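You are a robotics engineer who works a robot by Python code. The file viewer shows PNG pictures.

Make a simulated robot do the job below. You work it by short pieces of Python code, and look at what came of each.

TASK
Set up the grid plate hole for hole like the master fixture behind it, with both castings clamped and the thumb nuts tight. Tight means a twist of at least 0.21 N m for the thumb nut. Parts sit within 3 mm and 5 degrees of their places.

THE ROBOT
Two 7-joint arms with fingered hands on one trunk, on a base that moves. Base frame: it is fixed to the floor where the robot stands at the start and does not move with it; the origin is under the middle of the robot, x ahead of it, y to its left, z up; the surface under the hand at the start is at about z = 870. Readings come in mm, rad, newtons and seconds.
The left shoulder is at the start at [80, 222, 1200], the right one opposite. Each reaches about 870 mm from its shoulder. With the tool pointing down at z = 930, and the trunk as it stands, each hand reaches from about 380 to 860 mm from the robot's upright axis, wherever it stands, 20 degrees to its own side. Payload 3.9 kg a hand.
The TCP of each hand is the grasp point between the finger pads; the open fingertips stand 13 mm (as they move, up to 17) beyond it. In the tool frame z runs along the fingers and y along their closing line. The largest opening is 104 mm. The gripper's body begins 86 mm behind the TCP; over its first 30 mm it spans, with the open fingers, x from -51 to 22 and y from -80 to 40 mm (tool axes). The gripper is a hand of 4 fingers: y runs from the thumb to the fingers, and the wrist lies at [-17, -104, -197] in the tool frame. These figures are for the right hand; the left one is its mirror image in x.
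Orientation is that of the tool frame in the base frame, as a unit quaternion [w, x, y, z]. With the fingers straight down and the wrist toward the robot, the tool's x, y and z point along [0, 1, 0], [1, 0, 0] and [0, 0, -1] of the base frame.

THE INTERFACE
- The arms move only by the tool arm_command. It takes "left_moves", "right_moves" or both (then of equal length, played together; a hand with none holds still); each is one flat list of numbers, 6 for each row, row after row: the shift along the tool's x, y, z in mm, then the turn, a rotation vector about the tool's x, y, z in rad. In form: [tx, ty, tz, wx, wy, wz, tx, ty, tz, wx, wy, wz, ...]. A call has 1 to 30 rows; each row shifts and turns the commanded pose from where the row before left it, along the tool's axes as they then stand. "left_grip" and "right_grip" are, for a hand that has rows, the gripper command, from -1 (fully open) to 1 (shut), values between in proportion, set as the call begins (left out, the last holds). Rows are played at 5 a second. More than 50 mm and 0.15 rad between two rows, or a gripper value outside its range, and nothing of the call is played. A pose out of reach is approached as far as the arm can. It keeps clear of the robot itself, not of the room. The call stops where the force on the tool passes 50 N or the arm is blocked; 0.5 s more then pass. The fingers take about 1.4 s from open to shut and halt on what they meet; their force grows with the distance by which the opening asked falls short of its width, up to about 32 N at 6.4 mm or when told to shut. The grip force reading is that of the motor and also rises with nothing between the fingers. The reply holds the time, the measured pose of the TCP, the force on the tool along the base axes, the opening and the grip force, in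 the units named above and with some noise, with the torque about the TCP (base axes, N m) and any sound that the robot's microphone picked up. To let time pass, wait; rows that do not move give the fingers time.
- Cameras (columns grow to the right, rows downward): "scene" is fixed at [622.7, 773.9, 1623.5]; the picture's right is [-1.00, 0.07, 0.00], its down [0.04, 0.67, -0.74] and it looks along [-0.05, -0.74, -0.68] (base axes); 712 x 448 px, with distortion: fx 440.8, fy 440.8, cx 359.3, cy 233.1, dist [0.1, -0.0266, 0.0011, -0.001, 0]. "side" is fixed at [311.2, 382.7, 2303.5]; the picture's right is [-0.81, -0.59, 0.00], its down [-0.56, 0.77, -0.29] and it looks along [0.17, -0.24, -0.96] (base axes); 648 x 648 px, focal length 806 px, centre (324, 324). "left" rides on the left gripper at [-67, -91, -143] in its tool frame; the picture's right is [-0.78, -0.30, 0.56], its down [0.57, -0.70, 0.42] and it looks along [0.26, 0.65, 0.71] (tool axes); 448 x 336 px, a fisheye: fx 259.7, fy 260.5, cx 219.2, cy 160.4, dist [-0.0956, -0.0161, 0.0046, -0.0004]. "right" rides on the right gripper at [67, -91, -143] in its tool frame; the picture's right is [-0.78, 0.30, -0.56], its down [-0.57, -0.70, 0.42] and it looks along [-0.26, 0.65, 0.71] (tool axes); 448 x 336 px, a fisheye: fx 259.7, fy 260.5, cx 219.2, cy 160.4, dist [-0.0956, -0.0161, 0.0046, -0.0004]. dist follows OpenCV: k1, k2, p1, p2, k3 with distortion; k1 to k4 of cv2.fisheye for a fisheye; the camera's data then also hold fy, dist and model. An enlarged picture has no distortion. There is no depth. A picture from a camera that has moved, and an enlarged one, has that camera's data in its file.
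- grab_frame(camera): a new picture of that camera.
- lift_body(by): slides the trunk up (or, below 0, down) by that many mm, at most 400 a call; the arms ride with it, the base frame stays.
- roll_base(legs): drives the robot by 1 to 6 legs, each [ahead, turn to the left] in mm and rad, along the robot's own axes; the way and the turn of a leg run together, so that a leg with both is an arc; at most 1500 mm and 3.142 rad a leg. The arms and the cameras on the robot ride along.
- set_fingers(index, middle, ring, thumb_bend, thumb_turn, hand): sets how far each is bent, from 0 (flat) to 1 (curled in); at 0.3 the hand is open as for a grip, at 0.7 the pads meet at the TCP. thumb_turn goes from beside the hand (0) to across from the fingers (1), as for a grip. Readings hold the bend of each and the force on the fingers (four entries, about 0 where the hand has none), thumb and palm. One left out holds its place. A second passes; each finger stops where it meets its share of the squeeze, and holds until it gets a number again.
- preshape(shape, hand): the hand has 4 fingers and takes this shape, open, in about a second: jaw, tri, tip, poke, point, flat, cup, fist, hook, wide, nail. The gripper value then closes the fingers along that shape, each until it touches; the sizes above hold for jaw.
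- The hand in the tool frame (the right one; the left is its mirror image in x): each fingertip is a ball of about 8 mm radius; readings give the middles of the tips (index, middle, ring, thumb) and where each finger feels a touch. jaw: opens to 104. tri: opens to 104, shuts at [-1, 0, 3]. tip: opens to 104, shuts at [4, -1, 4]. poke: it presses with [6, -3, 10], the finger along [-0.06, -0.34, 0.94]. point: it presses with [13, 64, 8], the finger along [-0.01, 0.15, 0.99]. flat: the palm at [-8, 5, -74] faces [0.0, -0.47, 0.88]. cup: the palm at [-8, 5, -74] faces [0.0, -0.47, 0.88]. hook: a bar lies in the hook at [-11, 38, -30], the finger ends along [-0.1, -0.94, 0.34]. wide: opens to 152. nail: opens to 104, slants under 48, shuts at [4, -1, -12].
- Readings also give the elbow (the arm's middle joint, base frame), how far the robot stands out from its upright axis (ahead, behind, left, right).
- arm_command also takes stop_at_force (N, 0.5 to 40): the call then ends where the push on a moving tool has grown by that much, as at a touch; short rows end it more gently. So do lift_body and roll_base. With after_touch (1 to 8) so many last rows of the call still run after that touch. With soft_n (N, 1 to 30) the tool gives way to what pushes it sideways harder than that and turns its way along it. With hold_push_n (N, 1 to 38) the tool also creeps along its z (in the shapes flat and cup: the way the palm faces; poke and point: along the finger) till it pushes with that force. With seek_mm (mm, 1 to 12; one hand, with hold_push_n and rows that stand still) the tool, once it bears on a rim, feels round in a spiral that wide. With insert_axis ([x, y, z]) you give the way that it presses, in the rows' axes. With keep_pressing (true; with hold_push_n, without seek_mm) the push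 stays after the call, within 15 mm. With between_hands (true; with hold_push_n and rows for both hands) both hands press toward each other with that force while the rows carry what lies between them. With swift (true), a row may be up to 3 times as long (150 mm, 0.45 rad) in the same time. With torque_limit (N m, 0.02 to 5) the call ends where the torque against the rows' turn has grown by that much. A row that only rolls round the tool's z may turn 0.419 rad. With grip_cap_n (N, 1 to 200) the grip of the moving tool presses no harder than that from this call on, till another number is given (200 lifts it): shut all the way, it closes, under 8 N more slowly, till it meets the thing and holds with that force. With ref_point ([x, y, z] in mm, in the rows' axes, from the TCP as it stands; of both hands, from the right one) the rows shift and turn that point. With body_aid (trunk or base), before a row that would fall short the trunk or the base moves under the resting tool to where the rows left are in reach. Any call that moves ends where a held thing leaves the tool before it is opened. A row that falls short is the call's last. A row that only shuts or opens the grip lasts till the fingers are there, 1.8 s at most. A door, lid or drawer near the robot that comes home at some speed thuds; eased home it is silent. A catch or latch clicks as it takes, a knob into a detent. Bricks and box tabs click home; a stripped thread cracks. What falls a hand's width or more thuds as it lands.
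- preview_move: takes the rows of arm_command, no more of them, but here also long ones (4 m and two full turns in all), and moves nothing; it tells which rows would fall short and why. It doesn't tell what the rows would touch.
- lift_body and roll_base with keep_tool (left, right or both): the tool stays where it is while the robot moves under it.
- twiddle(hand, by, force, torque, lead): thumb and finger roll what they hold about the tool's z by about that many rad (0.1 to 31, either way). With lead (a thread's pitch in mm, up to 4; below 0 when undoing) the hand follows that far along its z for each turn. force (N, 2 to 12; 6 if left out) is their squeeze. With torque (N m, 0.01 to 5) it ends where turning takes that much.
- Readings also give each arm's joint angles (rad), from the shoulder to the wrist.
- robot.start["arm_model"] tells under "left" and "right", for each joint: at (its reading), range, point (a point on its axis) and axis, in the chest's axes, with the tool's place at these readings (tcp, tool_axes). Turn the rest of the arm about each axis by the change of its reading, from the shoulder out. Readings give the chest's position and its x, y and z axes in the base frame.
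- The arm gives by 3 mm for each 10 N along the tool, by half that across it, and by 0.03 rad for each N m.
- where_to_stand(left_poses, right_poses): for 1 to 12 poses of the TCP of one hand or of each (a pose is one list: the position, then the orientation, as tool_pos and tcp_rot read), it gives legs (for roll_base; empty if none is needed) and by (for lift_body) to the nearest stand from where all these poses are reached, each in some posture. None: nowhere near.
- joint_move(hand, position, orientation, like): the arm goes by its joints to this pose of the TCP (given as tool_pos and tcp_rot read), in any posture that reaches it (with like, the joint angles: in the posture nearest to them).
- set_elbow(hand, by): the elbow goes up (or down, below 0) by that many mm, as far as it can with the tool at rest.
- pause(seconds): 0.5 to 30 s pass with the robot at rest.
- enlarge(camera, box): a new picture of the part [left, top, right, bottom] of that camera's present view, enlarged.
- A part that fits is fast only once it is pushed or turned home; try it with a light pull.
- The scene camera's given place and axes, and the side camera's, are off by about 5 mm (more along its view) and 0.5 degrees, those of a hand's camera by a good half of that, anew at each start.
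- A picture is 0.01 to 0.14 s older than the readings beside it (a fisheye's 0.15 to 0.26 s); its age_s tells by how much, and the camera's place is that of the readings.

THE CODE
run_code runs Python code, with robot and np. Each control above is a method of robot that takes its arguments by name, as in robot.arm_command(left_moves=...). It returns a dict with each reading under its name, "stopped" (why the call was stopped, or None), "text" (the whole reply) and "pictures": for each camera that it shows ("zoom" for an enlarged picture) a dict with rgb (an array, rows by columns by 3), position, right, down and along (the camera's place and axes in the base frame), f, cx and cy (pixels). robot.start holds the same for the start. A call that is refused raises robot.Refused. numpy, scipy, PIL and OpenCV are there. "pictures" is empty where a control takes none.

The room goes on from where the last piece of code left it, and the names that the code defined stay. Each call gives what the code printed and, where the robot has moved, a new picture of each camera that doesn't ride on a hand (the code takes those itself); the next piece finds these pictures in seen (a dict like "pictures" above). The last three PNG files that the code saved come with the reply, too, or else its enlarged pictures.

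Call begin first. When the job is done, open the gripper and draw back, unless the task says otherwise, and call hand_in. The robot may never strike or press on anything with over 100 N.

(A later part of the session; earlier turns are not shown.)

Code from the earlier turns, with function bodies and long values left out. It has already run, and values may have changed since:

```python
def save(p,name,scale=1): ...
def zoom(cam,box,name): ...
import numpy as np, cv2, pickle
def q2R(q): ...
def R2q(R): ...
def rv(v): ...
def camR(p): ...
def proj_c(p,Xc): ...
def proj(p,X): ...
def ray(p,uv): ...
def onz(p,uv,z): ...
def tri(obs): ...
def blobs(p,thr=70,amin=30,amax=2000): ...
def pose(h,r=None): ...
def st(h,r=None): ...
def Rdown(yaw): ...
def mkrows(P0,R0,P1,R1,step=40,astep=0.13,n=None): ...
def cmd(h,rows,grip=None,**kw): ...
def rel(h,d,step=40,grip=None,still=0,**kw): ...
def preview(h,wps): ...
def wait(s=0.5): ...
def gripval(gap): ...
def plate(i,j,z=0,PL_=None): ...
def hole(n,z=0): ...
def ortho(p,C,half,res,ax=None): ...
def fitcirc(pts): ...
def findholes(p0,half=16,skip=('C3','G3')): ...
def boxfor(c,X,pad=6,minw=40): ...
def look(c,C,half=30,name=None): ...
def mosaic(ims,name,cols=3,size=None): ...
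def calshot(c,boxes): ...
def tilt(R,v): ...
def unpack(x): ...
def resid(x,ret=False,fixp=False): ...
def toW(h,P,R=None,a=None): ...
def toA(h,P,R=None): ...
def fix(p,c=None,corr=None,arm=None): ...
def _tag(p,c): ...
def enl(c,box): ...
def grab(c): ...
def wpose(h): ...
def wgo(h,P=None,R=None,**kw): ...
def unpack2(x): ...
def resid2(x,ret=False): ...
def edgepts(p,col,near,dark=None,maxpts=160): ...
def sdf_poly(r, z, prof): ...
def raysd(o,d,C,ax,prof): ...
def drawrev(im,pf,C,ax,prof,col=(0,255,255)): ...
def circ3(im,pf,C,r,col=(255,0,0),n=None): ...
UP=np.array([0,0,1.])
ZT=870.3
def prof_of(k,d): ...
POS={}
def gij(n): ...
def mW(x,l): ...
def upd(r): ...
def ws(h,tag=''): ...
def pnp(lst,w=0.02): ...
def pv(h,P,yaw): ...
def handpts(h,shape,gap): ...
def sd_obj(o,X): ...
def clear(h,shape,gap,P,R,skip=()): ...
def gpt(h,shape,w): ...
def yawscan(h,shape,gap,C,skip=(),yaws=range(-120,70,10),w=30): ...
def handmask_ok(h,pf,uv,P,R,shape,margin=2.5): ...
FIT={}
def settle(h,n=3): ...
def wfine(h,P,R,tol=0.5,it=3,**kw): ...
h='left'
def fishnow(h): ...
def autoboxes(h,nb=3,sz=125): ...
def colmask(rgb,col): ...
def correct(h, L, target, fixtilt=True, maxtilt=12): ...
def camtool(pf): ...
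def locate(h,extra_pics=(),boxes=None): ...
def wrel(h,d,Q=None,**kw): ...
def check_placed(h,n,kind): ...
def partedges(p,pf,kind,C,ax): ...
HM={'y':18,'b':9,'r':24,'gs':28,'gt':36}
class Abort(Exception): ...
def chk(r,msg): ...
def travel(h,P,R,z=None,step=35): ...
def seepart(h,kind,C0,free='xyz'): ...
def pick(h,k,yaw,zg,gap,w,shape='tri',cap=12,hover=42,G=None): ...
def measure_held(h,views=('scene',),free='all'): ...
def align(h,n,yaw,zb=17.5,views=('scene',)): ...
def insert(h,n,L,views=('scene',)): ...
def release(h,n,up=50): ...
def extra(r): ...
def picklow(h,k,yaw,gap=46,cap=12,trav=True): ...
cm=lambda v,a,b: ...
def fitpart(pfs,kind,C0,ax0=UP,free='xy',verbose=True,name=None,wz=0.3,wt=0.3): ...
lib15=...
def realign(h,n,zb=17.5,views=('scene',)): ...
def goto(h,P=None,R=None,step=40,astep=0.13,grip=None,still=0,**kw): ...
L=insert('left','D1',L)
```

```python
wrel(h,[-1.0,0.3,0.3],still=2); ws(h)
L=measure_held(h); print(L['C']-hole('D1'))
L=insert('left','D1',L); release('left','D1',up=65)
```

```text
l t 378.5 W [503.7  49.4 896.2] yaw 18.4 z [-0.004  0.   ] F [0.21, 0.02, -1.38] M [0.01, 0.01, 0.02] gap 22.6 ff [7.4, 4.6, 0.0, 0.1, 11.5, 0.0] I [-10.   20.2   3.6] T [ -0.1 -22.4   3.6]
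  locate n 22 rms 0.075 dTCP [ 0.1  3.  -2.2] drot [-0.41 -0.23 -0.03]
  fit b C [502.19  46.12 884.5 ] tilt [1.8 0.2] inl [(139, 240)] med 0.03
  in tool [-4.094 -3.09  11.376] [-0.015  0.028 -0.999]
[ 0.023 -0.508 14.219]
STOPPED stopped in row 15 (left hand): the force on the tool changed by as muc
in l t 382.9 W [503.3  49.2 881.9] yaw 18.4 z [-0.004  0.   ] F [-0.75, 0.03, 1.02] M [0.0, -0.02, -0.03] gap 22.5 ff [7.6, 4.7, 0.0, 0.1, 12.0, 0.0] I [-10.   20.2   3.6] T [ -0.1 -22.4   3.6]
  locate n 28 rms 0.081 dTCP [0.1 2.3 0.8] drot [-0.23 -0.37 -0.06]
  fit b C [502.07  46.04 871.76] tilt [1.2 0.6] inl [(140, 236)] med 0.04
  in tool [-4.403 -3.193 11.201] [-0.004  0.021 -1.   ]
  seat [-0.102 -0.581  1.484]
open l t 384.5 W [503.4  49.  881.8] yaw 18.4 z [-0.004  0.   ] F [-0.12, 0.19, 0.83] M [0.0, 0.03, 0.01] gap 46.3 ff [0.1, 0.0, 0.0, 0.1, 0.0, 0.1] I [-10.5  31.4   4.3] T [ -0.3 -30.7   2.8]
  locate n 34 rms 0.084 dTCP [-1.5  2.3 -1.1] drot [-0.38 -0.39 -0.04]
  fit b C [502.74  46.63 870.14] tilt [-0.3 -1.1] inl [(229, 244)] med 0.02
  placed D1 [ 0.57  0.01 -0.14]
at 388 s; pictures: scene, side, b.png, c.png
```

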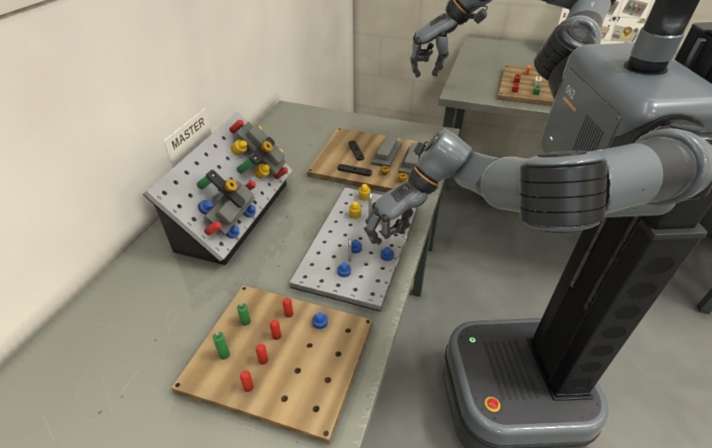

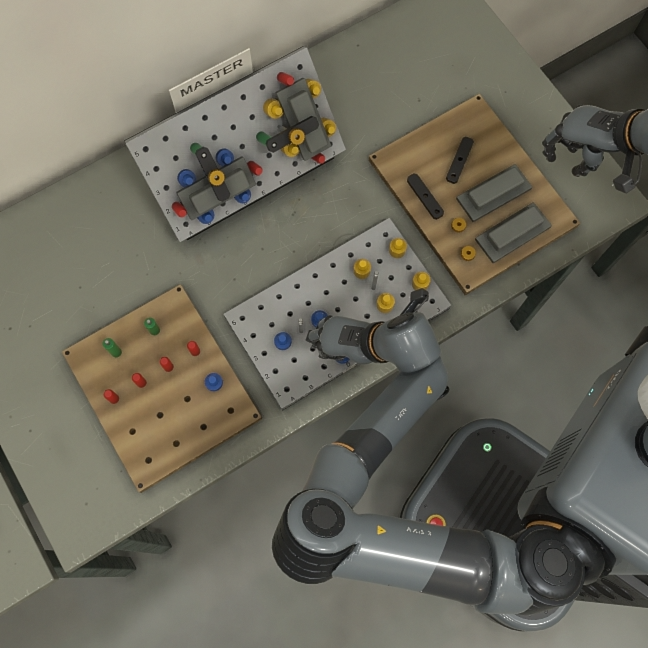

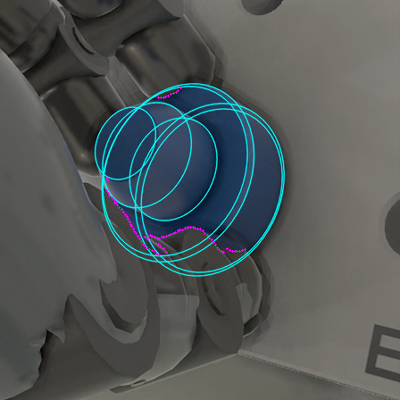

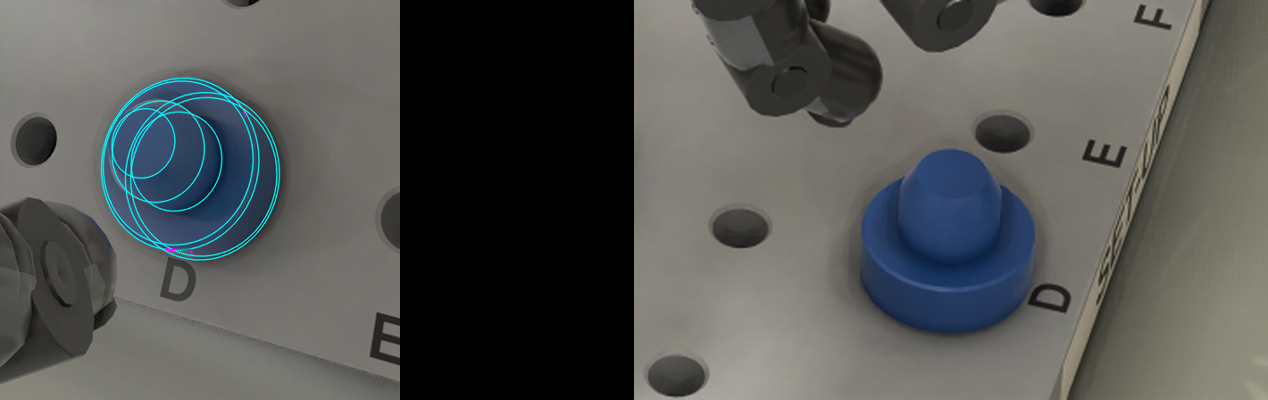

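```python
lib16=r'''
def insert(h,n,L,views=('scene',)):
    for it in range(4):
        z=L['C'][2]-hole(n)[2]
        r=wrel(h,[0,0,-z-3],step=1.2,stop_at_force=4); r=settle(h,4); ws(h,'in'); F=np.array(r[h+'_mean force'])
        L=measure_held(h,views); e=L['C']-hole(n); print('  seat',e); mosaic(FIT['ims'],'b',2,400)
        if e[2]<2.0 and np.linalg.norm(e[:2])<1.8: return L
        if np.hypot(*L['ax'][:2])>0.12: break
        tip=(L['C']-L['ax']*min(e[2],14)-hole(n))[:2]; d=-0.5*tip+np.clip(0.45*F[:2],-0.7,0.7); print('  retry',d)
        wrel(h,[d[0],d[1],0.5],still=2)
    raise Abort('not seated')
'''
open('lib16.py','w').write(lib16); exec(lib16)
picklow('left','b1',22)
L=align('left','B1',12,zb=18.5); L=insert('left','B1',L); release('left','B1',up=65)
```

```text
clear (15.0, 'r2')
  fit b C [660.92 222.54 869.65] tilt [0. 0.] inl [(199, 237)] med 0.04
  d [  1.105  -1.594 -36.532]
  fit b C [661.14 223.8  869.87] tilt [0. 0.] inl [(171, 237)] med 0.06
  d [ 0.222  0.05  -6.641]
STOPPED stopped in row 11 (left hand): the force on the tool changed by as muc
touch l t 400.4 W [662.9 228.4 881.6] yaw 21.9 z [-0.001  0.002] F [-0.04, -0.34, 0.79] M [-0.03, 0.04, -0.01] gap 46.5 ff [0.0, 0.0, 0.1, 0.0, 0.4, 0.1] I [-10.5  31.4   4.3] T [ -0.3 -30.7   2.8]
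  fit b C [661.94 222.74 870.59] tilt [0. 0.] inl [(149, 229)] med 0.06
  d [-0.53  -0.698  0.339]
shut l t 403.1 W [662.6 228.4 881.6] yaw 21.9 z [-0.001  0.002] F [-0.09, -0.02, 0.22] M [0.03, 0.01, 0.0] gap 23.9 ff [5.1, 5.6, 0.0, 0.0, 10.8, 0.0] I [-8.4 19.9  3.4] T [  0.4 -21.7   2.7]
  fit b C [661.34 221.48 871.81] tilt [ 1.4 -0.3] inl [(113, 228)] med 0.03
  in tool [-4.576 -3.532  0.807] G [-3.  -2.2  2.3]
lift0 l t 404.7 W [661.1 229.4 883.4] yaw 21.9 z [-0.001  0.002] F [0.15, -0.05, -1.16] M [0.01, 0.03, -0.01] gap 23.9 ff [5.0, 5.6, 0.1, 0.1, 10.6, 0.1] I [-8.4 19.9  3.4] T [  0.4 -21.7   2.7]
  fit b C [660.9  224.35 874.65] tilt [1.8 0.2] inl [(113, 231)] med 0.03
  in tool [-4.488 -3.397  1.079]
lift l t 406.4 W [661.7 229.  900.2] yaw 22.0 z [0.002 0.003] F [0.1, -0.4, -0.6] M [0.01, -0.03, 0.02] gap 23.9 ff [5.0, 5.4, 0.0, 0.0, 10.5, 0.0] I [-8.4 19.9  3.4] T [  0.4 -21.7   2.7]
up l t 408.1 W [663.9 228.8 946.1] yaw 21.9 z [0.001 0.001] F [-0.04, -0.17, -0.91] M [-0.01, 0.02, -0.03] gap 23.9 ff [5.1, 5.4, 0.1, 0.0, 10.3, 0.0] I [-8.4 19.9  3.4] T [  0.4 -21.7   2.7]
  fit b C [662.61 222.62 934.46] tilt [1.8 0.2] inl [(132, 222)] med 0.04
  held [-4.231 -3.381 10.966] [-0.008  0.031 -0.999]
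clear (16.6, 'B3')
hover l t 415.5 W [536.  124.9 906.7] yaw 12.1 z [ 0.002 -0.005] F [-0.14, -0.16, -1.36] M [0.02, -0.02, 0.03] gap 23.8 ff [5.9, 5.0, 0.0, 0.0, 10.6, 0.1] I [-8.4 19.9  3.4] T [  1.1 -22.    3.4]
  locate n 30 rms 0.054 dTCP [ 0.5  1.1 -1.5] drot [-0.45 -0.3  -0.11]
  fit b C [534.11 120.63 894.01] tilt [1.6 0.1] inl [(132, 229)] med 0.04
  in tool [-4.169 -3.29  11.435] [-0.018  0.034 -0.999]
  e [-1.97   0.171 -5.231] tilt 1.6
  locate n 29 rms 0.051 dTCP [-1.4  2.6  0.2] drot [-0.3  -0.24 -0.19]
  fit b C [533.37 121.53 889.43] tilt [1.7 0.1] inl [(134, 230)] med 0.03
  in tool [-4.296 -3.469 11.288] [-0.017  0.035 -0.999]
  e [-1.233 -0.734 -0.647] tilt 1.7
  locate n 29 rms 0.044 dTCP [-1.2  2.5  0. ] drot [-0.31 -0.27 -0.18]
  fit b C [533.68 121.52 889.37] tilt [ 1.4 -0. ] inl [(133, 229)] med 0.03
  in tool [-4.186 -3.268 11.369] [-0.018  0.03  -0.999]
  e [-1.542 -0.721 -0.595] tilt 1.4
  locate n 32 rms 0.049 dTCP [0.8 1.3 1.1] drot [-0.36 -0.32 -0.05]
  fit b C [532.04 121.34 890.05] tilt [1.6 0.3] inl [(133, 230)] med 0.04
  in tool [-4.316 -3.437 11.326] [-0.015  0.036 -0.999]
  e [ 0.1   -0.542 -1.273] tilt 1.6
STOPPED stopped in row 18 (left hand): the force on the tool changed by as muc
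in l t 423.4 W [533.6 124.5 883. ] yaw 12.1 z [ 0.002 -0.005] F [0.11, -0.28, 0.46] M [-0.01, -0.01, -0.01] gap 22.4 ff [5.7, 5.3, 0.0, 0.0, 10.9, 0.0] I [-8.4 19.9  3.4] T [ -0.2 -21.8   2.9]
  locate n 31 rms 0.080 dTCP [0.6 2.6 1.1] drot [-0.26 -0.33 -0.03]
  fit b C [532.22 120.47 871.29] tilt [1.1 0.9] inl [(133, 230)] med 0.03
  in tool [-4.68  -3.274 11.822] [-0.     0.031 -1.   ]
  seat [ 0.077 -0.33   1.008]
open l t 425.0 W [533.6 124.5 882.8] yaw 12.1 z [ 0.002 -0.005] F [0.14, 0.12, 0.32] M [-0.01, -0.01, 0.0] gap 47.3 ff [0.1, 0.0, 0.0, 0.0, 0.1, 0.0] I [-10.3  31.4   4.1] T [ -0.4 -31.8   3.5]
  locate n 36 rms 0.065 dTCP [-0.   1.8 -0.2] drot [-0.49 -0.28 -0.05]
  fit b C [532.85 120.84 870.15] tilt [-0.5 -0.3] inl [(241, 249)] med 0.03
  placed B1 [ 0.71  0.04 -0.13]
at 429 s; pictures: scene, side, a.png, b.png, c.png
```

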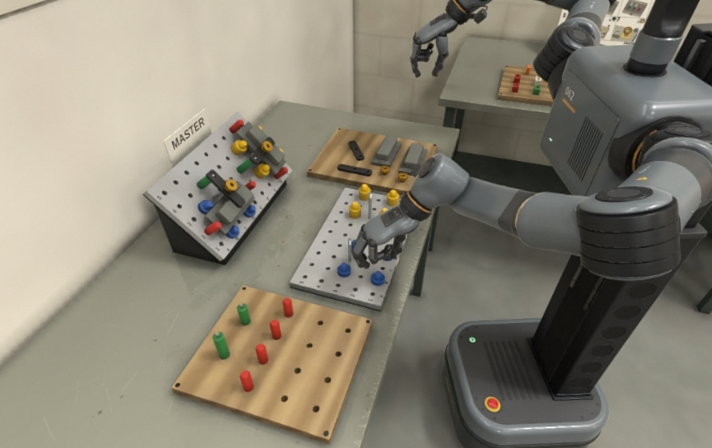

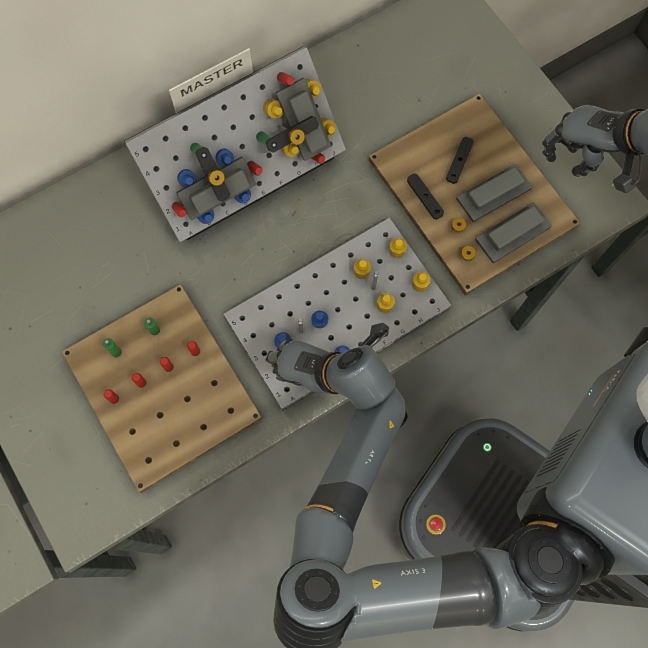

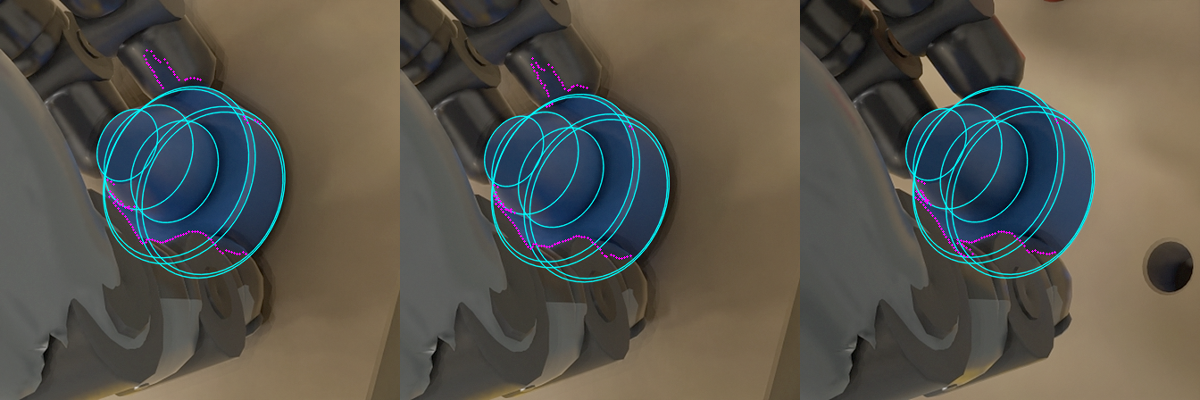

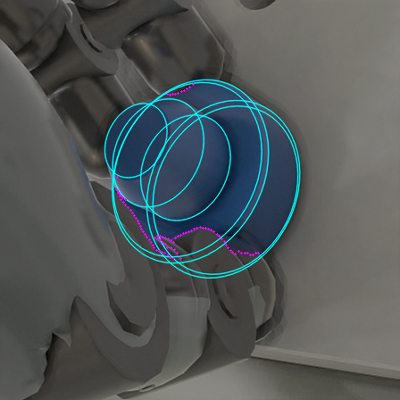

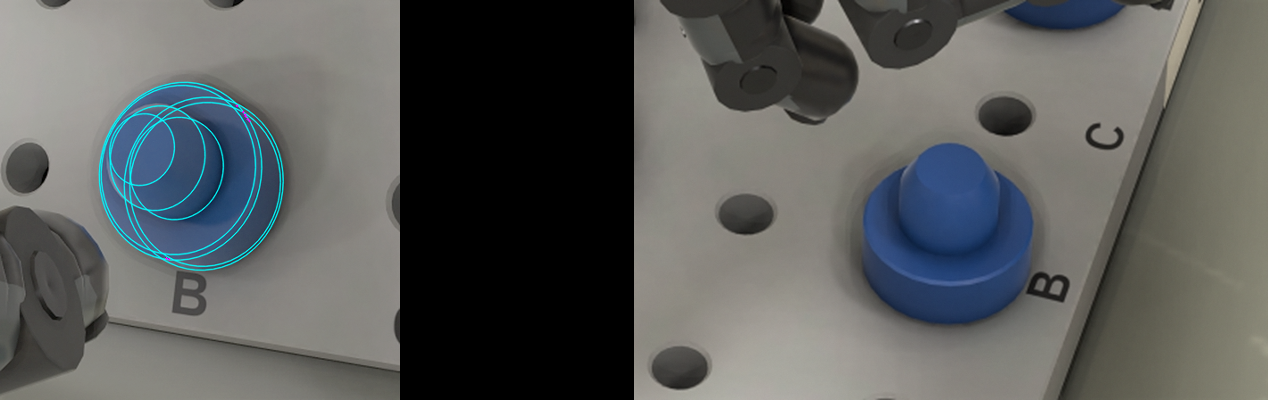

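```python
for k in ['r1','r2','r3','r4']: print(k,yawscan('left','tri',32,POS[k]+UP*32,[k],yaws=range(-50,31,10),w=18))
for n in ['A2','E2','H1','H5']: print(n,yawscan('left','tri',32,hole(n,32),yaws=range(-100,41,20),w=18))
for n,z in [('C4',38),('F3',52)]: print(n,yawscan('left','tri',32,hole(n,z),yaws=range(-100,41,20),w=18))
for k,z in [('r1',34),('r2',34),('r3',34),('r4',34),('g_s',40),('g_t',54)]:
    for y in [-22,0]: print(k,y,pv('left',POS[k]+UP*z,y)[:150])
```

```text
r1 {-50: (27.4, 'r2'), -40: (25.2, 'r2'), -30: (23.9, 'r2'), -20: (21.8, 'r2'), -10: (18.8, 'r2'), 0: (14.9, 'r2'), 10: (12.4, 'r2'), 20: (11.9, 'r2'), 30: (6.2, 'r2')}
r2 {-50: (10.9, 'g_s'), -40: (10.3, 'g_s'), -30: (12.7, 'g_s'), -20: (10.0, 'g_s'), -10: (10.8, 'g_s'), 0: (14.9, 'r3'), 10: (12.4, 'r3'), 20: (11.9, 'r3'), 30: (6.1, 'r3')}
r3 {-50: (17.1, 'g_t'), -40: (9.6, 'g_t'), -30: (4.7, 'g_t'), -20: (4.3, 'g_t'), -10: (6.0, 'g_t'), 0: (3.5, 'g_t'), 10: (5.9, 'g_t'), 20: (11.9, 'r4'), 30: (6.2, 'r4')}
r4 {-50: (15.5, 'g_t'), -40: (13.1, 'g_t'), -30: (15.0, 'g_t'), -20: (20.6, 'g_t'), -10: (28.5, 'g_t'), 0: (33.4, 'r3'), 10: (29.2, 'r3'), 20: (25.1, 'r3'), 30: (21.2, 'r3')}
A2 {-100: (12.6, 'B3'), -80: (9.2, 'B3'), -60: (10.0, 'B3'), -40: (10.6, 'B3'), -20: (18.7, 'B3'), 0: (21.2, 'B1'), 20: (19.5, 'B1'), 40: (20.7, 'B1')}
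E2 {-100: (18.9, 'G2'), -80: (20.0, 'D1'), -60: (19.8, 'D1'), -40: (22.4, 'D1'), -20: (16.8, 'D3'), 0: (9.9, 'D3'), 20: (10.8, 'D3'), 40: (9.1, 'D3')}
H1 {-100: (5.5, 'J2'), -80: (-0.3, 'J2'), -60: (0.9, 'J2'), -40: (2.3, 'J2'), -20: (8.6, 'G2'), 0: (1.0, 'G2'), 20: (2.0, 'G2'), 40: (-0.6, 'G2')}
H5 {-100: (14.6, 'J4'), -80: (11.9, 'G4'), -60: (11.6, 'G4'), -40: (15.1, 'G4'), -20: (19.1, 'J4'), 0: (13.6, 'J4'), 20: (11.2, 'J4'), 40: (12.9, 'J4')}
C4 {-100: (25.3, 'D3'), -80: (19.2, 'studC3'), -60: (9.6, 'studC3'), -40: (1.0, 'studC3'), -20: (-2.2, 'studC3'), 0: (3.4, 'studC3'), 20: (12.5, 'studC3'), 40: (7.1, 'studC3')}
F3 {-100: (-10.6, 'studG3'), -80: (-2.3, 'studG3'), -60: (9.4, 'studG3'), -40: (15.1, 'G4'), -20: (21.4, 'G4'), 0: (23.8, 'studG3'), 20: (14.4, 'studG3'), 40: (5.1, 'studG3')}
r1 -22 every row is in reach
r1 0 every row is in reach
r2 -22 every row is in reach
r2 0 every row is in reach
r3 -22 every row is in reach
r3 0 every row is in reach
r4 -22 left hand would fall short: row 2 (row 2: the arm is stretched; short by 7.0 mm and 0.0 rad; another posture of the arm reaches the last pose; with bo
r4 0 every row is in reach
g_s -22 every row is in reach
g_s 0 every row is in reach
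g_t -22 left hand would fall short: row 1, 2 (row 1: the arm is stretched; short by 25.0 mm and 0.035 rad; no clear posture reaches the last pose from here; i
g_t 0 left hand would fall short: row 1, 2 (row 1: the arm is stretched; short by 7.0 mm and 0.0 rad; no clear posture reaches the last pose from here; it d
at 429 s; pictures: scene, side
```

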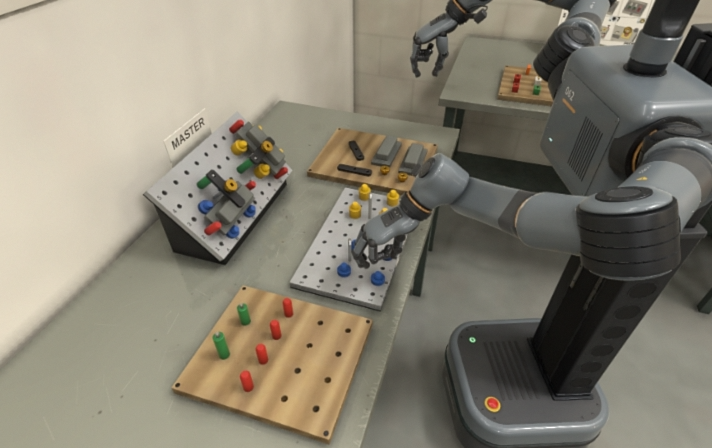

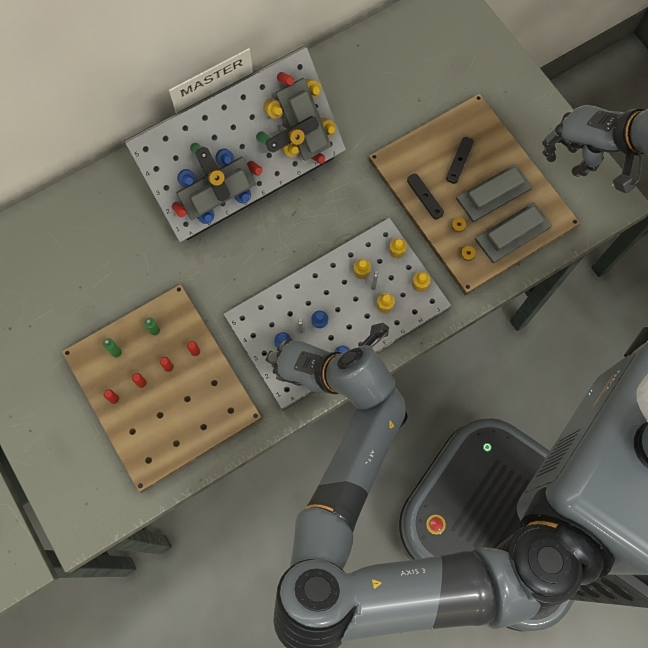

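```python
GR=np.array([-2.8,-2.6,2.3])
print(yawscan('left','tri',32,hole('H1',33),yaws=range(-34,-9,3),w=18))
pick('left','r1',-22,33,32,18,cap=12,hover=32,G=GR)
```

```text
{-34: (5.6, 'J2'), -31: (7.1, 'J2'), -28: (8.0, 'J2'), -25: (9.0, 'J2'), -22: (9.8, 'G2'), -19: (8.8, 'G2'), -16: (7.9, 'G2'), -13: (7.1, 'G2'), -10: (6.0, 'G2')}
clear (23.1, 'r2')
  fit r C [725.65 198.57 867.42] tilt [0. 0.] inl [(237, 242)] med 0.08
  d [  1.47   -2.791 -35.877]
  fit r C [727.08 198.02 866.13] tilt [0. 0.] inl [(184, 238)] med 0.07
  d [-2.741  0.969  0.738]
shut l t 441.3 W [729.4 202.2 904.3] yaw -21.8 z [-0.002  0.002] F [0.01, -0.31, 0.27] M [0.02, -0.03, 0.0] gap 7.4 ff [6.9, 3.0, 0.0, 0.1, 8.6, 0.0] I [-8.1 14.   3.5] T [  1.7 -15.4   3.3]
  fit r C [725.5  197.4  871.39] tilt [-0.6 -2.5] inl [(171, 236)] med 0.03
  in tool [-5.539 -2.748 -0.171] G [-2.8 -2.6  2.3]
lift l t 443.4 W [729.8 203.1 925.1] yaw -21.8 z [-0.002  0.002] F [1.1, 0.2, -1.0] M [-0.01, 0.0, 0.01] gap 6.5 ff [9.5, 3.5, 0.0, 0.1, 10.9, 0.1] I [-8.  13.7  5.3] T [ -0.2 -14.1   3.2]
up l t 445.1 W [728.7 202.8 969.2] yaw -21.8 z [-0.002  0.002] F [-0.34, 0.1, -0.89] M [0.0, 0.0, 0.04] gap 6.7 ff [10.3, 3.4, 0.0, 0.1, 10.8, 0.1] I [-7.7 14.3  3.9] T [ -0.2 -14.1   3.2]
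  fit r C [725.2  199.46 935.87] tilt [-0.5 -3.6] inl [(167, 234)] med 0.02
  held [-3.7   -2.603 33.098] [-0.063  0.014 -0.998]
at 445 s; pictures: scene, side, a.png
```

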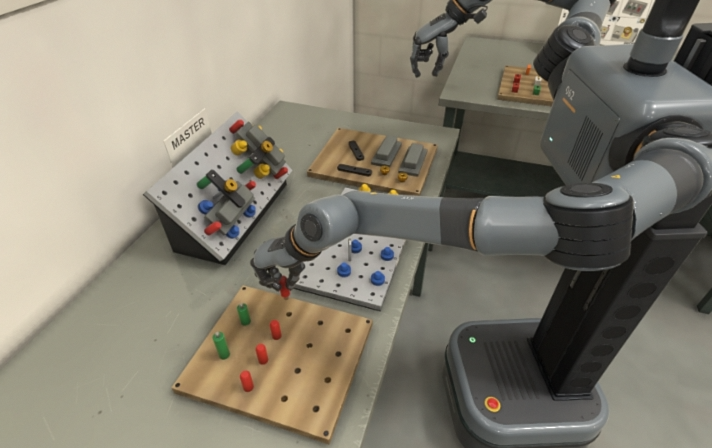

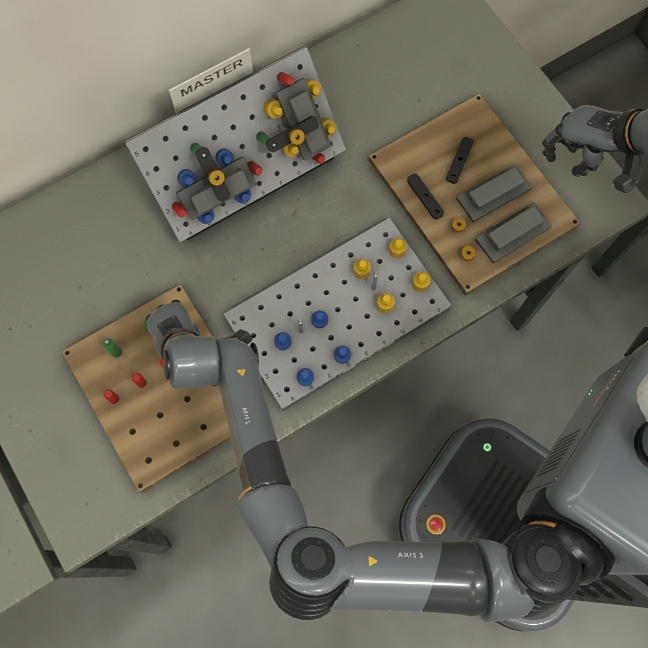

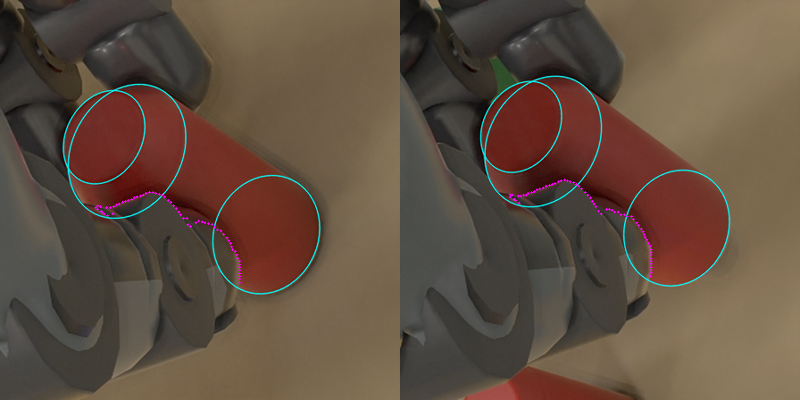

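```python
L=align('left','H1',-23,zb=18.5); L=insert('left','H1',L); release('left','H1',up=50)
```

```text
clear (8.1, 'G2')
hover l t 453.6 W [446.4 -97.7 926.4] yaw -23.0 z [-0.006  0.001] F [-0.01, 0.09, -0.82] M [0.01, 0.0, 0.05] gap 7.0 ff [10.2, 3.0, 0.0, 0.1, 10.1, 0.1] I [-7.7 14.3  3.9] T [ -0.2 -14.1   3.2]
  locate n 14 rms 0.087 dTCP [ 1.2  0.6 -2.1] drot [-0.03 -0.11 -0.19]
  fit r C [ 444.09 -101.23  889.83] tilt [ 1.9 -2.5] inl [(182, 244), (103, 241)] med 0.04
  in tool [-4.534 -2.885 33.902] [-0.028  0.045 -0.999]
  e [-1.864 -0.494 -1.054] tilt 3.2
  locate n 11 rms 0.060 dTCP [ 0.8  2.4 -2.7] drot [-0.11 -0.11 -0.07]
  fit r C [ 441.53 -101.24  889.55] tilt [-0.1  0.3] inl [(164, 224), (98, 234)] med 0.04
  in tool [-4.578 -2.979 33.899] [-0.027  0.046 -0.999]
  e [ 0.694 -0.481 -0.77 ] tilt 0.4
  locate n 11 rms 0.062 dTCP [ 1.   2.3 -3.1] drot [-0.11 -0.11 -0.08]
  fit r C [ 441.65 -101.38  889.24] tilt [-0.3  0.3] inl [(166, 227), (98, 234)] med 0.03
  in tool [-4.569 -3.    33.717] [-0.029  0.044 -0.999]
  e [ 0.574 -0.338 -0.46 ] tilt 0.4
STOPPED stopped in row 8 (left hand): the force on the tool changed by as much
in l t 458.8 W [441.9 -96.3 921.2] yaw -23.0 z [ 0.034 -0.049] F [-0.01, -0.22, 0.44] M [0.0, 0.0, 0.0] gap 7.5 ff [11.1, 2.7, 0.0, 0.0, 10.6, 0.0] I [-7.7 14.3  3.9] T [ -0.1 -14.5   1.2]
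  locate n 6 rms 0.048 dTCP [ 1.2  1.1 -2.3] drot [-0.06  0.06 -0.15]
  fit r C [ 440.77 -100.74  885.02] tilt [0.3 1.1] inl [(167, 230), (101, 231)] med 0.05
  in tool [-4.999 -2.822 33.721] [-0.014  0.047 -0.999]
  seat [-1.453  0.981 14.745]
  retry [ 0.764 -0.459]
STOPPED stopped in row 15 (left hand): the force on the tool changed by as muc
in l t 463.8 W [444.  -97.6 907.1] yaw -23.0 z [ 0.033 -0.047] F [-0.23, -0.2, 0.66] M [-0.06, -0.01, 0.0] gap 7.6 ff [10.6, 2.7, 0.0, 0.0, 10.6, 0.1] I [-7.7 14.3  3.9] T [ -0.1 -14.5   1.2]
  locate n 6 rms 0.036 dTCP [ 2.   2.  -1.9] drot [-0.06  0.13 -0.22]
  fit r C [ 442.38 -101.56  870.95] tilt [-0.4 -0.1] inl [(158, 222), (107, 233)] med 0.06
  in tool [-4.104 -2.607 34.013] [-0.038  0.041 -0.998]
  seat [0.153 0.165 0.676]
open l t 465.4 W [444.  -97.6 907. ] yaw -23.0 z [ 0.033 -0.047] F [0.14, 0.01, 0.26] M [0.02, 0.01, -0.04] gap 32.9 ff [0.0, 0.1, 0.0, 0.0, 0.0, 0.0] I [-9.7 24.   4.4] T [  0.9 -25.4   3.8]
  locate n 11 rms 0.067 dTCP [ 0.9  0.5 -1.8] drot [-0.1  -0.14 -0.17]
  fit r C [ 442.38 -101.88  870.47] tilt [-1. -0.] inl [(215, 230)] med 0.03
  placed H1 [ 0.15 -0.16  0.19]
at 468 s; pictures: scene, side, b.png, c.png
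```

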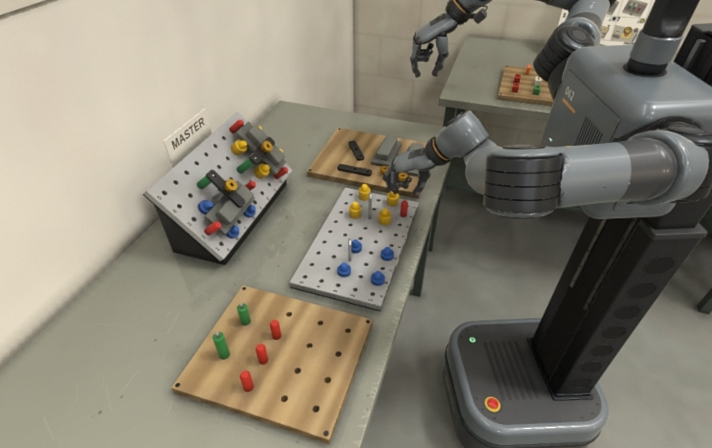

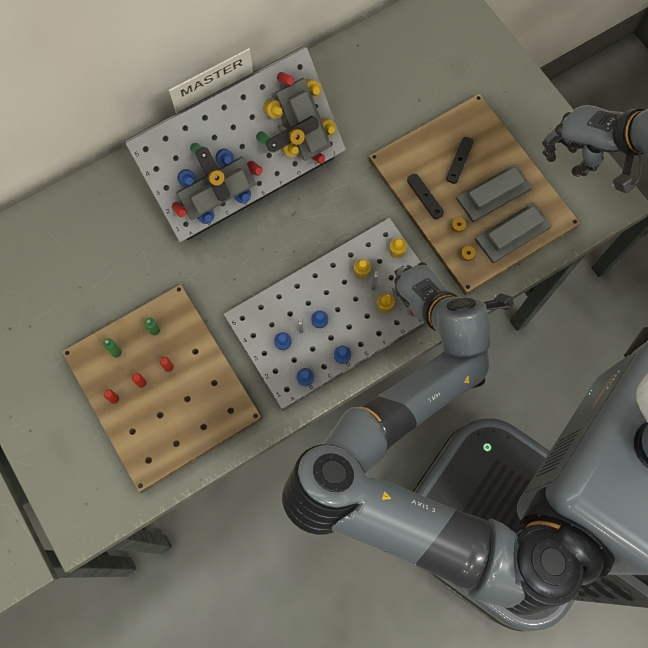

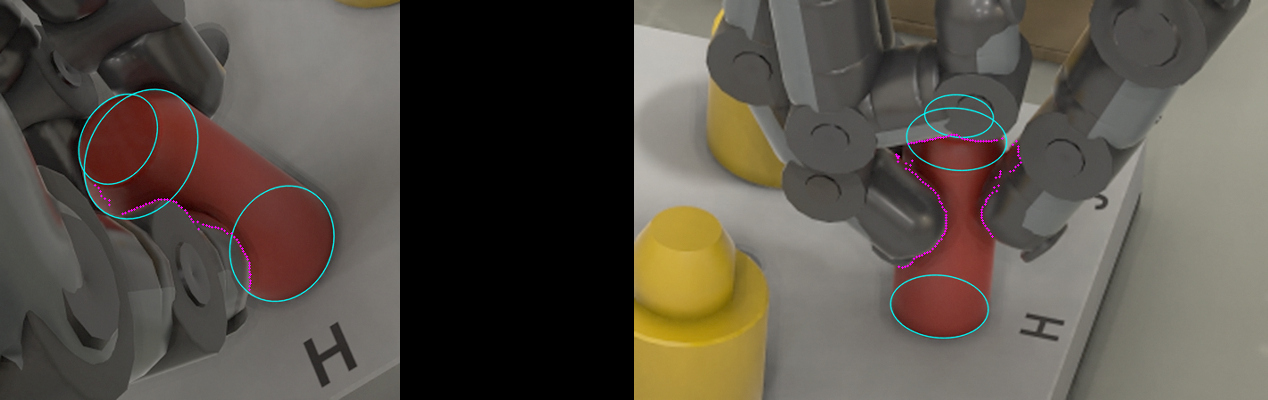

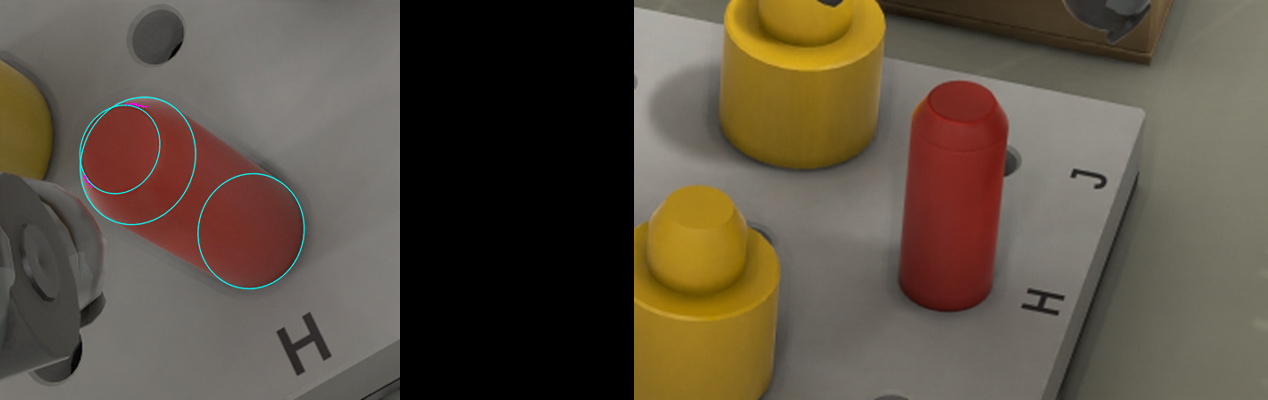

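```python
def seepart(h,kind,C0,free='xyz'):
    p=look(h,C0+UP*HM[kind],max(36,HM[kind]*1.35)); pf=fix(p)
    if free=='xyz': C0=np.r_[C0[:2],ZT-0.8]
    C,ax=fitpart([pf],kind,C0,free=free,wz=1.0 if kind in 'by' else 4.0); P,R=camtool(pf); return C,ax,P,R
pick('left','r2',-30,33,32,18,cap=12,hover=32,G=GR)
L=align('left','H5',-30,zb=18.5); L=insert('left','H5',L); release('left','H5',up=50)
```

```text
clear (12.8, 'g_s')
  fit r C [746.12 250.99 869.5 ] tilt [0. 0.] inl [(224, 240)] med 0.08
  d [ -0.431  -0.679 -34.229]
  fit r C [747.69 250.47 866.64] tilt [0. 0.] inl [(178, 238)] med 0.06
  d [-1.061  3.235 -4.687]
shut l t 482.2 W [751.  255.1 902.1] yaw -30.4 z [0.001 0.003] F [-0.23, 0.33, 0.45] M [0.0, -0.02, -0.02] gap 7.6 ff [8.3, 1.2, 0.1, 0.0, 8.9, 0.0] I [-7.7 15.7  5. ] T [  1. -12.   2.]
  fit r C [748.6  251.13 866.74] tilt [ 2.6 -4. ] inl [(175, 226)] med 0.07
  in tool [-5.541  2.53   3.298] G [-2.8 -2.6  2.3]
lift l t 484.5 W [752.2 254.4 921. ] yaw -30.4 z [0.001 0.003] F [0.7, 0.5, -1.3] M [-0.02, 0.0, -0.01] gap 5.7 ff [9.7, 1.0, 0.1, 0.0, 9.4, 0.0] I [-7.8 17.2  3.9] T [  0.9 -11.2   2. ]
up l t 486.1 W [750.2 254.3 965.4] yaw -30.4 z [0.001 0.003] F [0.17, -0.25, -1.19] M [0.03, 0.01, -0.02] gap 6.8 ff [10.5, 0.8, 0.1, 0.0, 10.3, 0.1] I [-7.4 16.1  4.6] T [  0.1 -11.5   2.4]
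  fit r C [746.71 247.83 934.56] tilt [ 0.9 -4. ] inl [(173, 225)] med 0.02
  held [-5.975 -1.799 31.715] [-0.053  0.048 -0.997]
clear (14.5, 'G4')
hover l t 495.2 W [ 595.5 -157.2  925.8] yaw -30.1 z [-0.002 -0.001] F [-0.29, 0.14, -1.22] M [0.01, 0.0, 0.01] gap 6.9 ff [9.8, 0.5, 0.0, 0.1, 9.5, 0.0] I [-7.4 16.1  4.6] T [  0.1 -11.5   2.4]
  locate n 11 rms 0.071 dTCP [ 0.7  1.  -2.3] drot [-0.07 -0.12 -0.06]
  fit r C [ 593.78 -162.1   890.02] tilt [ 0.7 -3.1] inl [(174, 230), (110, 230)] med 0.06
  in tool [-5.822 -1.042 32.847] [-0.043  0.039 -0.998]
  e [-3.205  0.431 -1.241] tilt 3.2
  locate n 12 rms 0.091 dTCP [ 0.   1.1 -2.8] drot [0.03 0.09 0.01]
  fit r C [ 591.31 -162.4   888.4 ] tilt [-0.  -0.2] inl [(169, 231), (61, 227)] med 0.04
  in tool [-5.686 -0.891 33.097] [-0.045  0.039 -0.998]
  e [-0.739  0.733  0.381] tilt 0.2
  locate n 12 rms 0.089 dTCP [ 0.1  1.7 -1.6] drot [ 0.03  0.06 -0.1 ]
  fit r C [ 590.52 -162.83  889.79] tilt [-0.3 -0.1] inl [(170, 233), (83, 227)] med 0.03
  in tool [-5.912 -1.186 32.471] [-0.047  0.034 -0.998]
  e [ 0.048  1.168 -1.009] tilt 0.3
  locate n 12 rms 0.075 dTCP [ 1.   1.7 -1.9] drot [ 0.12  0.07 -0.05]
  fit r C [ 590.85 -161.92  889.26] tilt [-0.4 -0.2] inl [(171, 233), (80, 227)] med 0.03
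  in tool [-5.902 -1.2   32.324] [-0.048  0.033 -0.998]
  e [-0.274  0.251 -0.486] tilt 0.4
STOPPED stopped in row 19 (left hand): the force on the tool changed by as muc
in l t 503.4 W [ 591.6 -155.4  905.5] yaw -30.2 z [ 0.013 -0.055] F [-0.5, 0.31, 0.88] M [0.01, 0.0, 0.02] gap 7.2 ff [9.9, 0.4, 0.1, 0.0, 10.5, 0.0] I [-7.4 16.1  4.6] T [  0.1 -11.5   2.4]
  locate n 10 rms 0.059 dTCP [ 0.9  0.8 -1.3] drot [-0.07  0.11 -0.02]
  fit r C [ 591.07 -162.25  871.  ] tilt [-0.3 -0.1] inl [(165, 229), (81, 221)] med 0.05
  in tool [-5.752 -1.184 32.523] [-0.049  0.034 -0.998]
  seat [ 0.495 -0.588  0.722]
open l t 505.0 W [ 593.7 -155.1  904.3] yaw -30.2 z [ 0.013 -0.055] F [-0.05, 0.18, 0.35] M [0.01, -0.01, -0.02] gap 31.3 ff [0.0, 0.0, 0.0, 0.1, 0.0, 0.1] I [-8.6 24.2  4.1] T [ -0.1 -23.1   3. ]
  locate n 18 rms 0.066 dTCP [ 0.9  0.9 -2.4] drot [-0.1  -0.08 -0.07]
  fit r C [ 591.27 -162.21  870.47] tilt [-0.9  0.1] inl [(233, 241)] med 0.02
  placed H5 [ 0.69 -0.54  0.19]
at 508 s; pictures: scene, side, a.png, b.png, c.png
```

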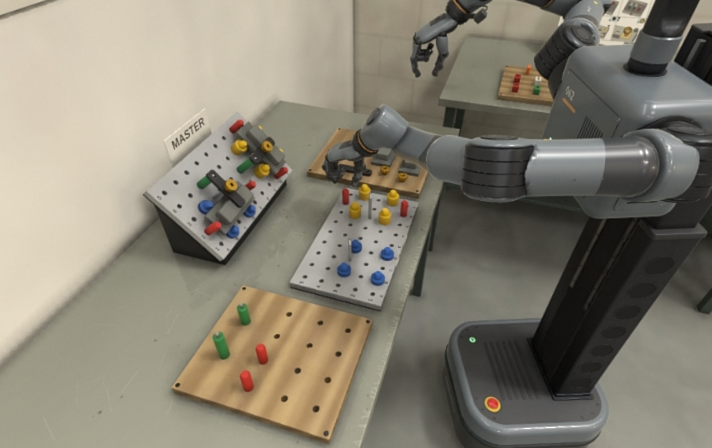

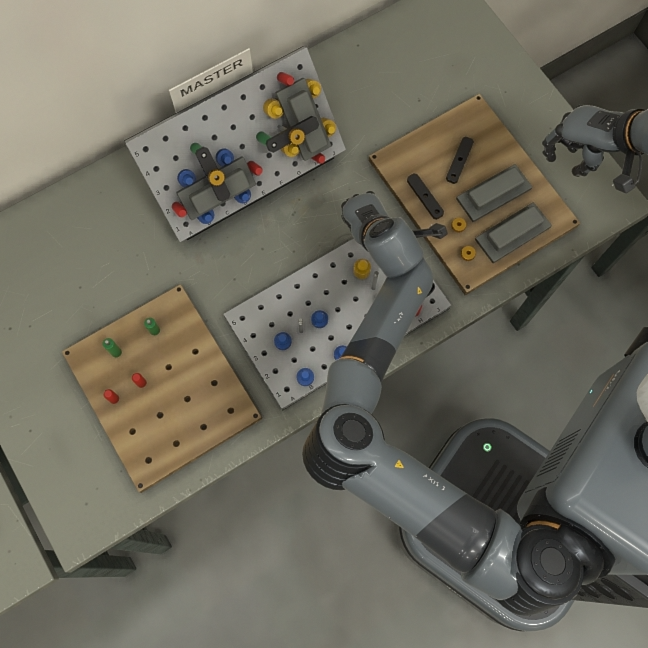

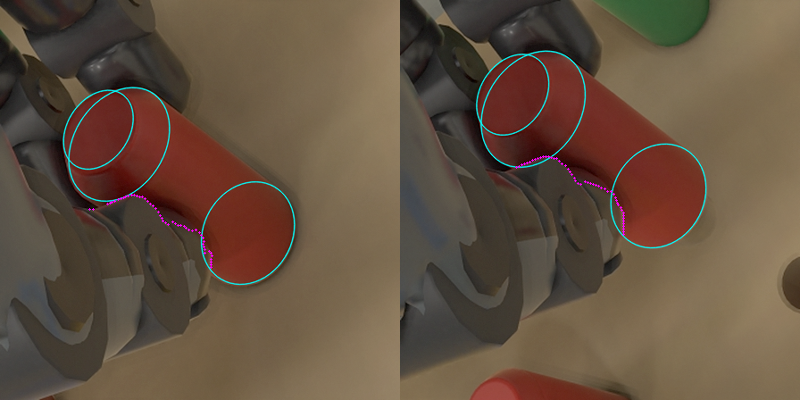

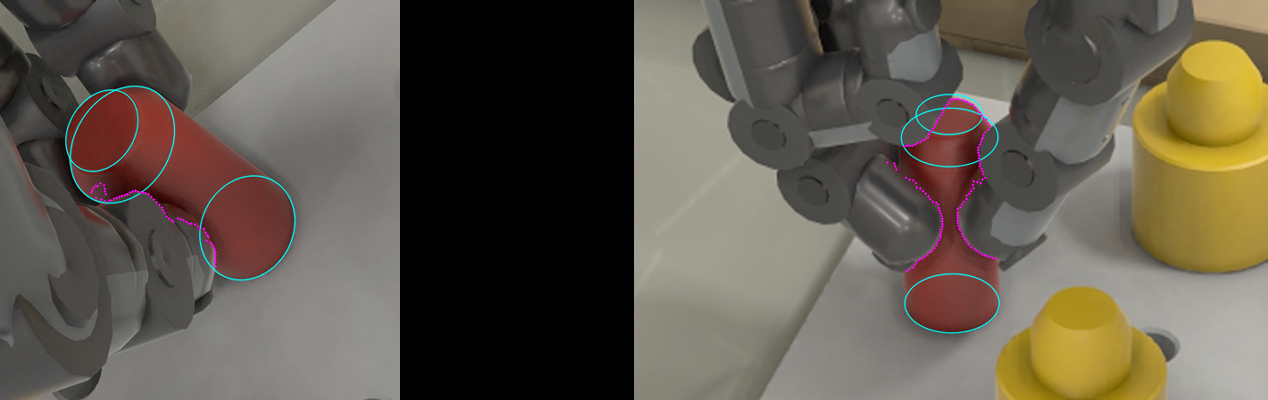

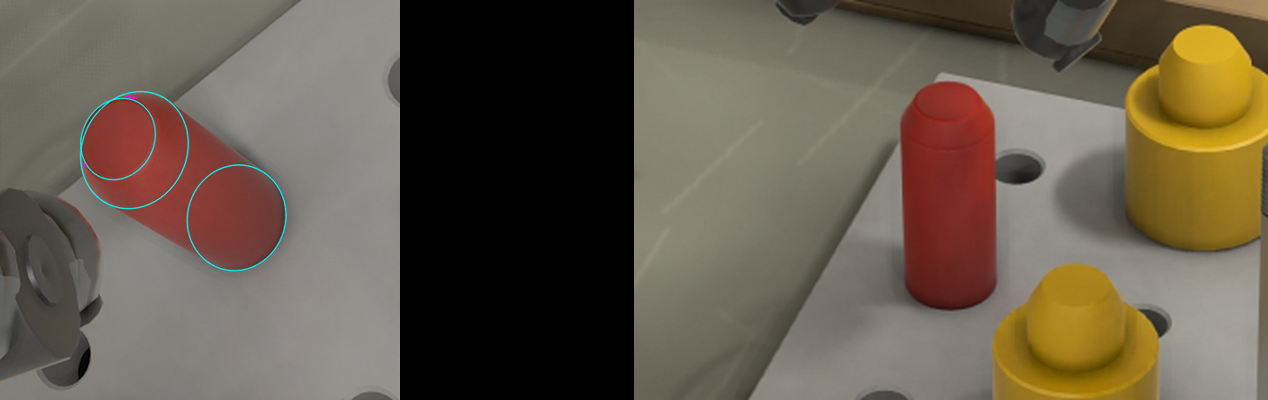

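```python
def seepart(h,kind,C0,free='xyz'):
    p=look(h,C0+UP*HM[kind],max(36,HM[kind]*1.35)); pf=fix(p)
    if free=='xyz':
        C0=np.r_[C0[:2],ZT-0.6]
        if kind not in 'by': free='xy'
    C,ax=fitpart([pf],kind,C0,free=free,wz=1.0); P,R=camtool(pf); return C,ax,P,R
GR=np.array([-2.2,-2.4,2.3])
pick('left','r4',0,33,32,18,cap=12,hover=32,G=GR)
L=align('left','E2',-35,zb=18.5); L=insert('left','E2',L); release('left','E2',up=50)
```

```text
clear (33.0, 'r3')
  fit r C [787.76 353.06 869.7 ] tilt [0. 0.] inl [(197, 223)] med 0.08
  d [  1.842  -1.396 -35.897]
  fit r C [788.55 353.3  869.7 ] tilt [0. 0.] inl [(151, 235)] med 0.09
  d [-1.969 -0.831 -0.801]
shut l t 521.7 W [789.5 356.4 904.7] yaw 0.3 z [0.001 0.001] F [0.38, -0.42, 0.17] M [0.02, 0.01, 0.02] gap 9.4 ff [6.6, 4.8, 0.1, 0.1, 10.1, 0.0] I [-8.3 11.1  4. ] T [  1.2 -16.2   3.4]
  fit r C [788.3  353.53 869.72] tilt [-1.4 -0.5] inl [(120, 235)] med 0.04
  in tool [-1.535 -3.     2.653] G [-2.2 -2.4  2.3]
lift l t 523.9 W [788.8 356.7 924.8] yaw 0.3 z [0.001 0.001] F [1.2, 0.2, -0.9] M [0.0, 0.0, 0.05] gap 10.0 ff [6.6, 5.0, 0.1, 0.0, 10.6, 0.0] I [-8.3 11.1  4. ] T [  1.  -14.9   2.3]
up l t 525.4 W [789.9 355.  969.5] yaw 0.3 z [-0.001 -0.   ] F [-0.1, -0.01, -0.56] M [0.0, -0.02, 0.02] gap 10.0 ff [6.7, 5.0, 0.0, 0.1, 10.7, 0.0] I [-8.3 11.1  4. ] T [  1.  -14.9   2.3]
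  fit r C [788.18 352.89 933.45] tilt [-0.6 -1.2] inl [(141, 237)] med 0.03
  held [-0.666 -2.548 35.877] [-0.02  -0.009 -1.   ]
clear (23.8, 'D3')
hover l t 534.2 W [525.8  -7.8 933.3] yaw -35.3 z [-0.002 -0.001] F [0.05, -0.07, -0.83] M [0.0, -0.02, 0.01] gap 9.3 ff [7.7, 4.7, 0.0, 0.0, 10.2, 0.0] I [-8.3 11.1  4. ] T [  1.2 -16.3   3.3]
  locate n 18 rms 0.065 dTCP [ 1.1 -0.8 -0.3] drot [ 0.09  0.09 -0.15]
  fit r C [524.24  -6.69 895.83] tilt [-0.6 -2.2] inl [(132, 225), (154, 240)] med 0.07
  in tool [ 0.331 -2.883 36.239] [-0.04   0.011 -0.999]
  e [ 0.029  1.239 -7.047] tilt 2.3
  locate n 17 rms 0.066 dTCP [ 0.8 -0.1 -1.1] drot [-0.07  0.24 -0.02]
  fit r C [525.    -5.75 889.02] tilt [-0.6 -1.8] inl [(130, 221), (155, 238)] med 0.06
  in tool [ 0.191 -3.082 36.252] [-0.034  0.008 -0.999]
  e [-0.726  0.306 -0.243] tilt 1.9
  locate n 18 rms 0.068 dTCP [ 1.8  1.3 -1.5] drot [-0.02  0.1  -0.07]
  fit r C [524.23  -5.64 888.55] tilt [-0.7 -1.8] inl [(129, 227), (156, 239)] med 0.05
  in tool [ 0.262 -2.968 36.271] [-0.035  0.005 -0.999]
  e [0.043 0.19  0.233] tilt 1.9
STOPPED stopped in row 18 (left hand): the force on the tool changed by as muc
in l t 541.4 W [525.1  -7.4 908.1] yaw -35.3 z [-0.002 -0.001] F [-0.28, 0.46, 0.92] M [0.01, 0.0, -0.02] gap 9.2 ff [8.6, 4.5, 0.1, 0.0, 10.3, 0.0] I [-8.   9.1  4.3] T [ -0.4 -16.3   2.8]
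  locate n 15 rms 0.045 dTCP [ 1.3  0.4 -0.7] drot [-0.07  0.13  0.09]
  fit r C [524.24  -5.93 871.25] tilt [-1.3 -1.5] inl [(140, 242), (153, 234)] med 0.06
  in tool [ 0.163 -2.785 36.215] [-0.037 -0.005 -0.999]
  seat [-0.026 -0.478  0.972]
open l t 543.0 W [525.   -7.5 907.8] yaw -35.3 z [-0.002 -0.001] F [0.05, 0.12, 0.34] M [0.0, -0.01, 0.02] gap 31.0 ff [0.0, 0.1, 0.0, 0.1, 0.0, 0.0] I [-9.2 23.8  5.6] T [  0.6 -24.8   2.6]
  locate n 23 rms 0.053 dTCP [ 1.4  0.6 -1.5] drot [-0.03  0.13 -0.07]
  fit r C [524.57  -5.86 870.23] tilt [-0.6  0. ] inl [(219, 232)] med 0.02
  placed E2 [ 0.3  -0.41 -0.04]
at 546 s; pictures: scene, side, a.png, b.png, c.png
```

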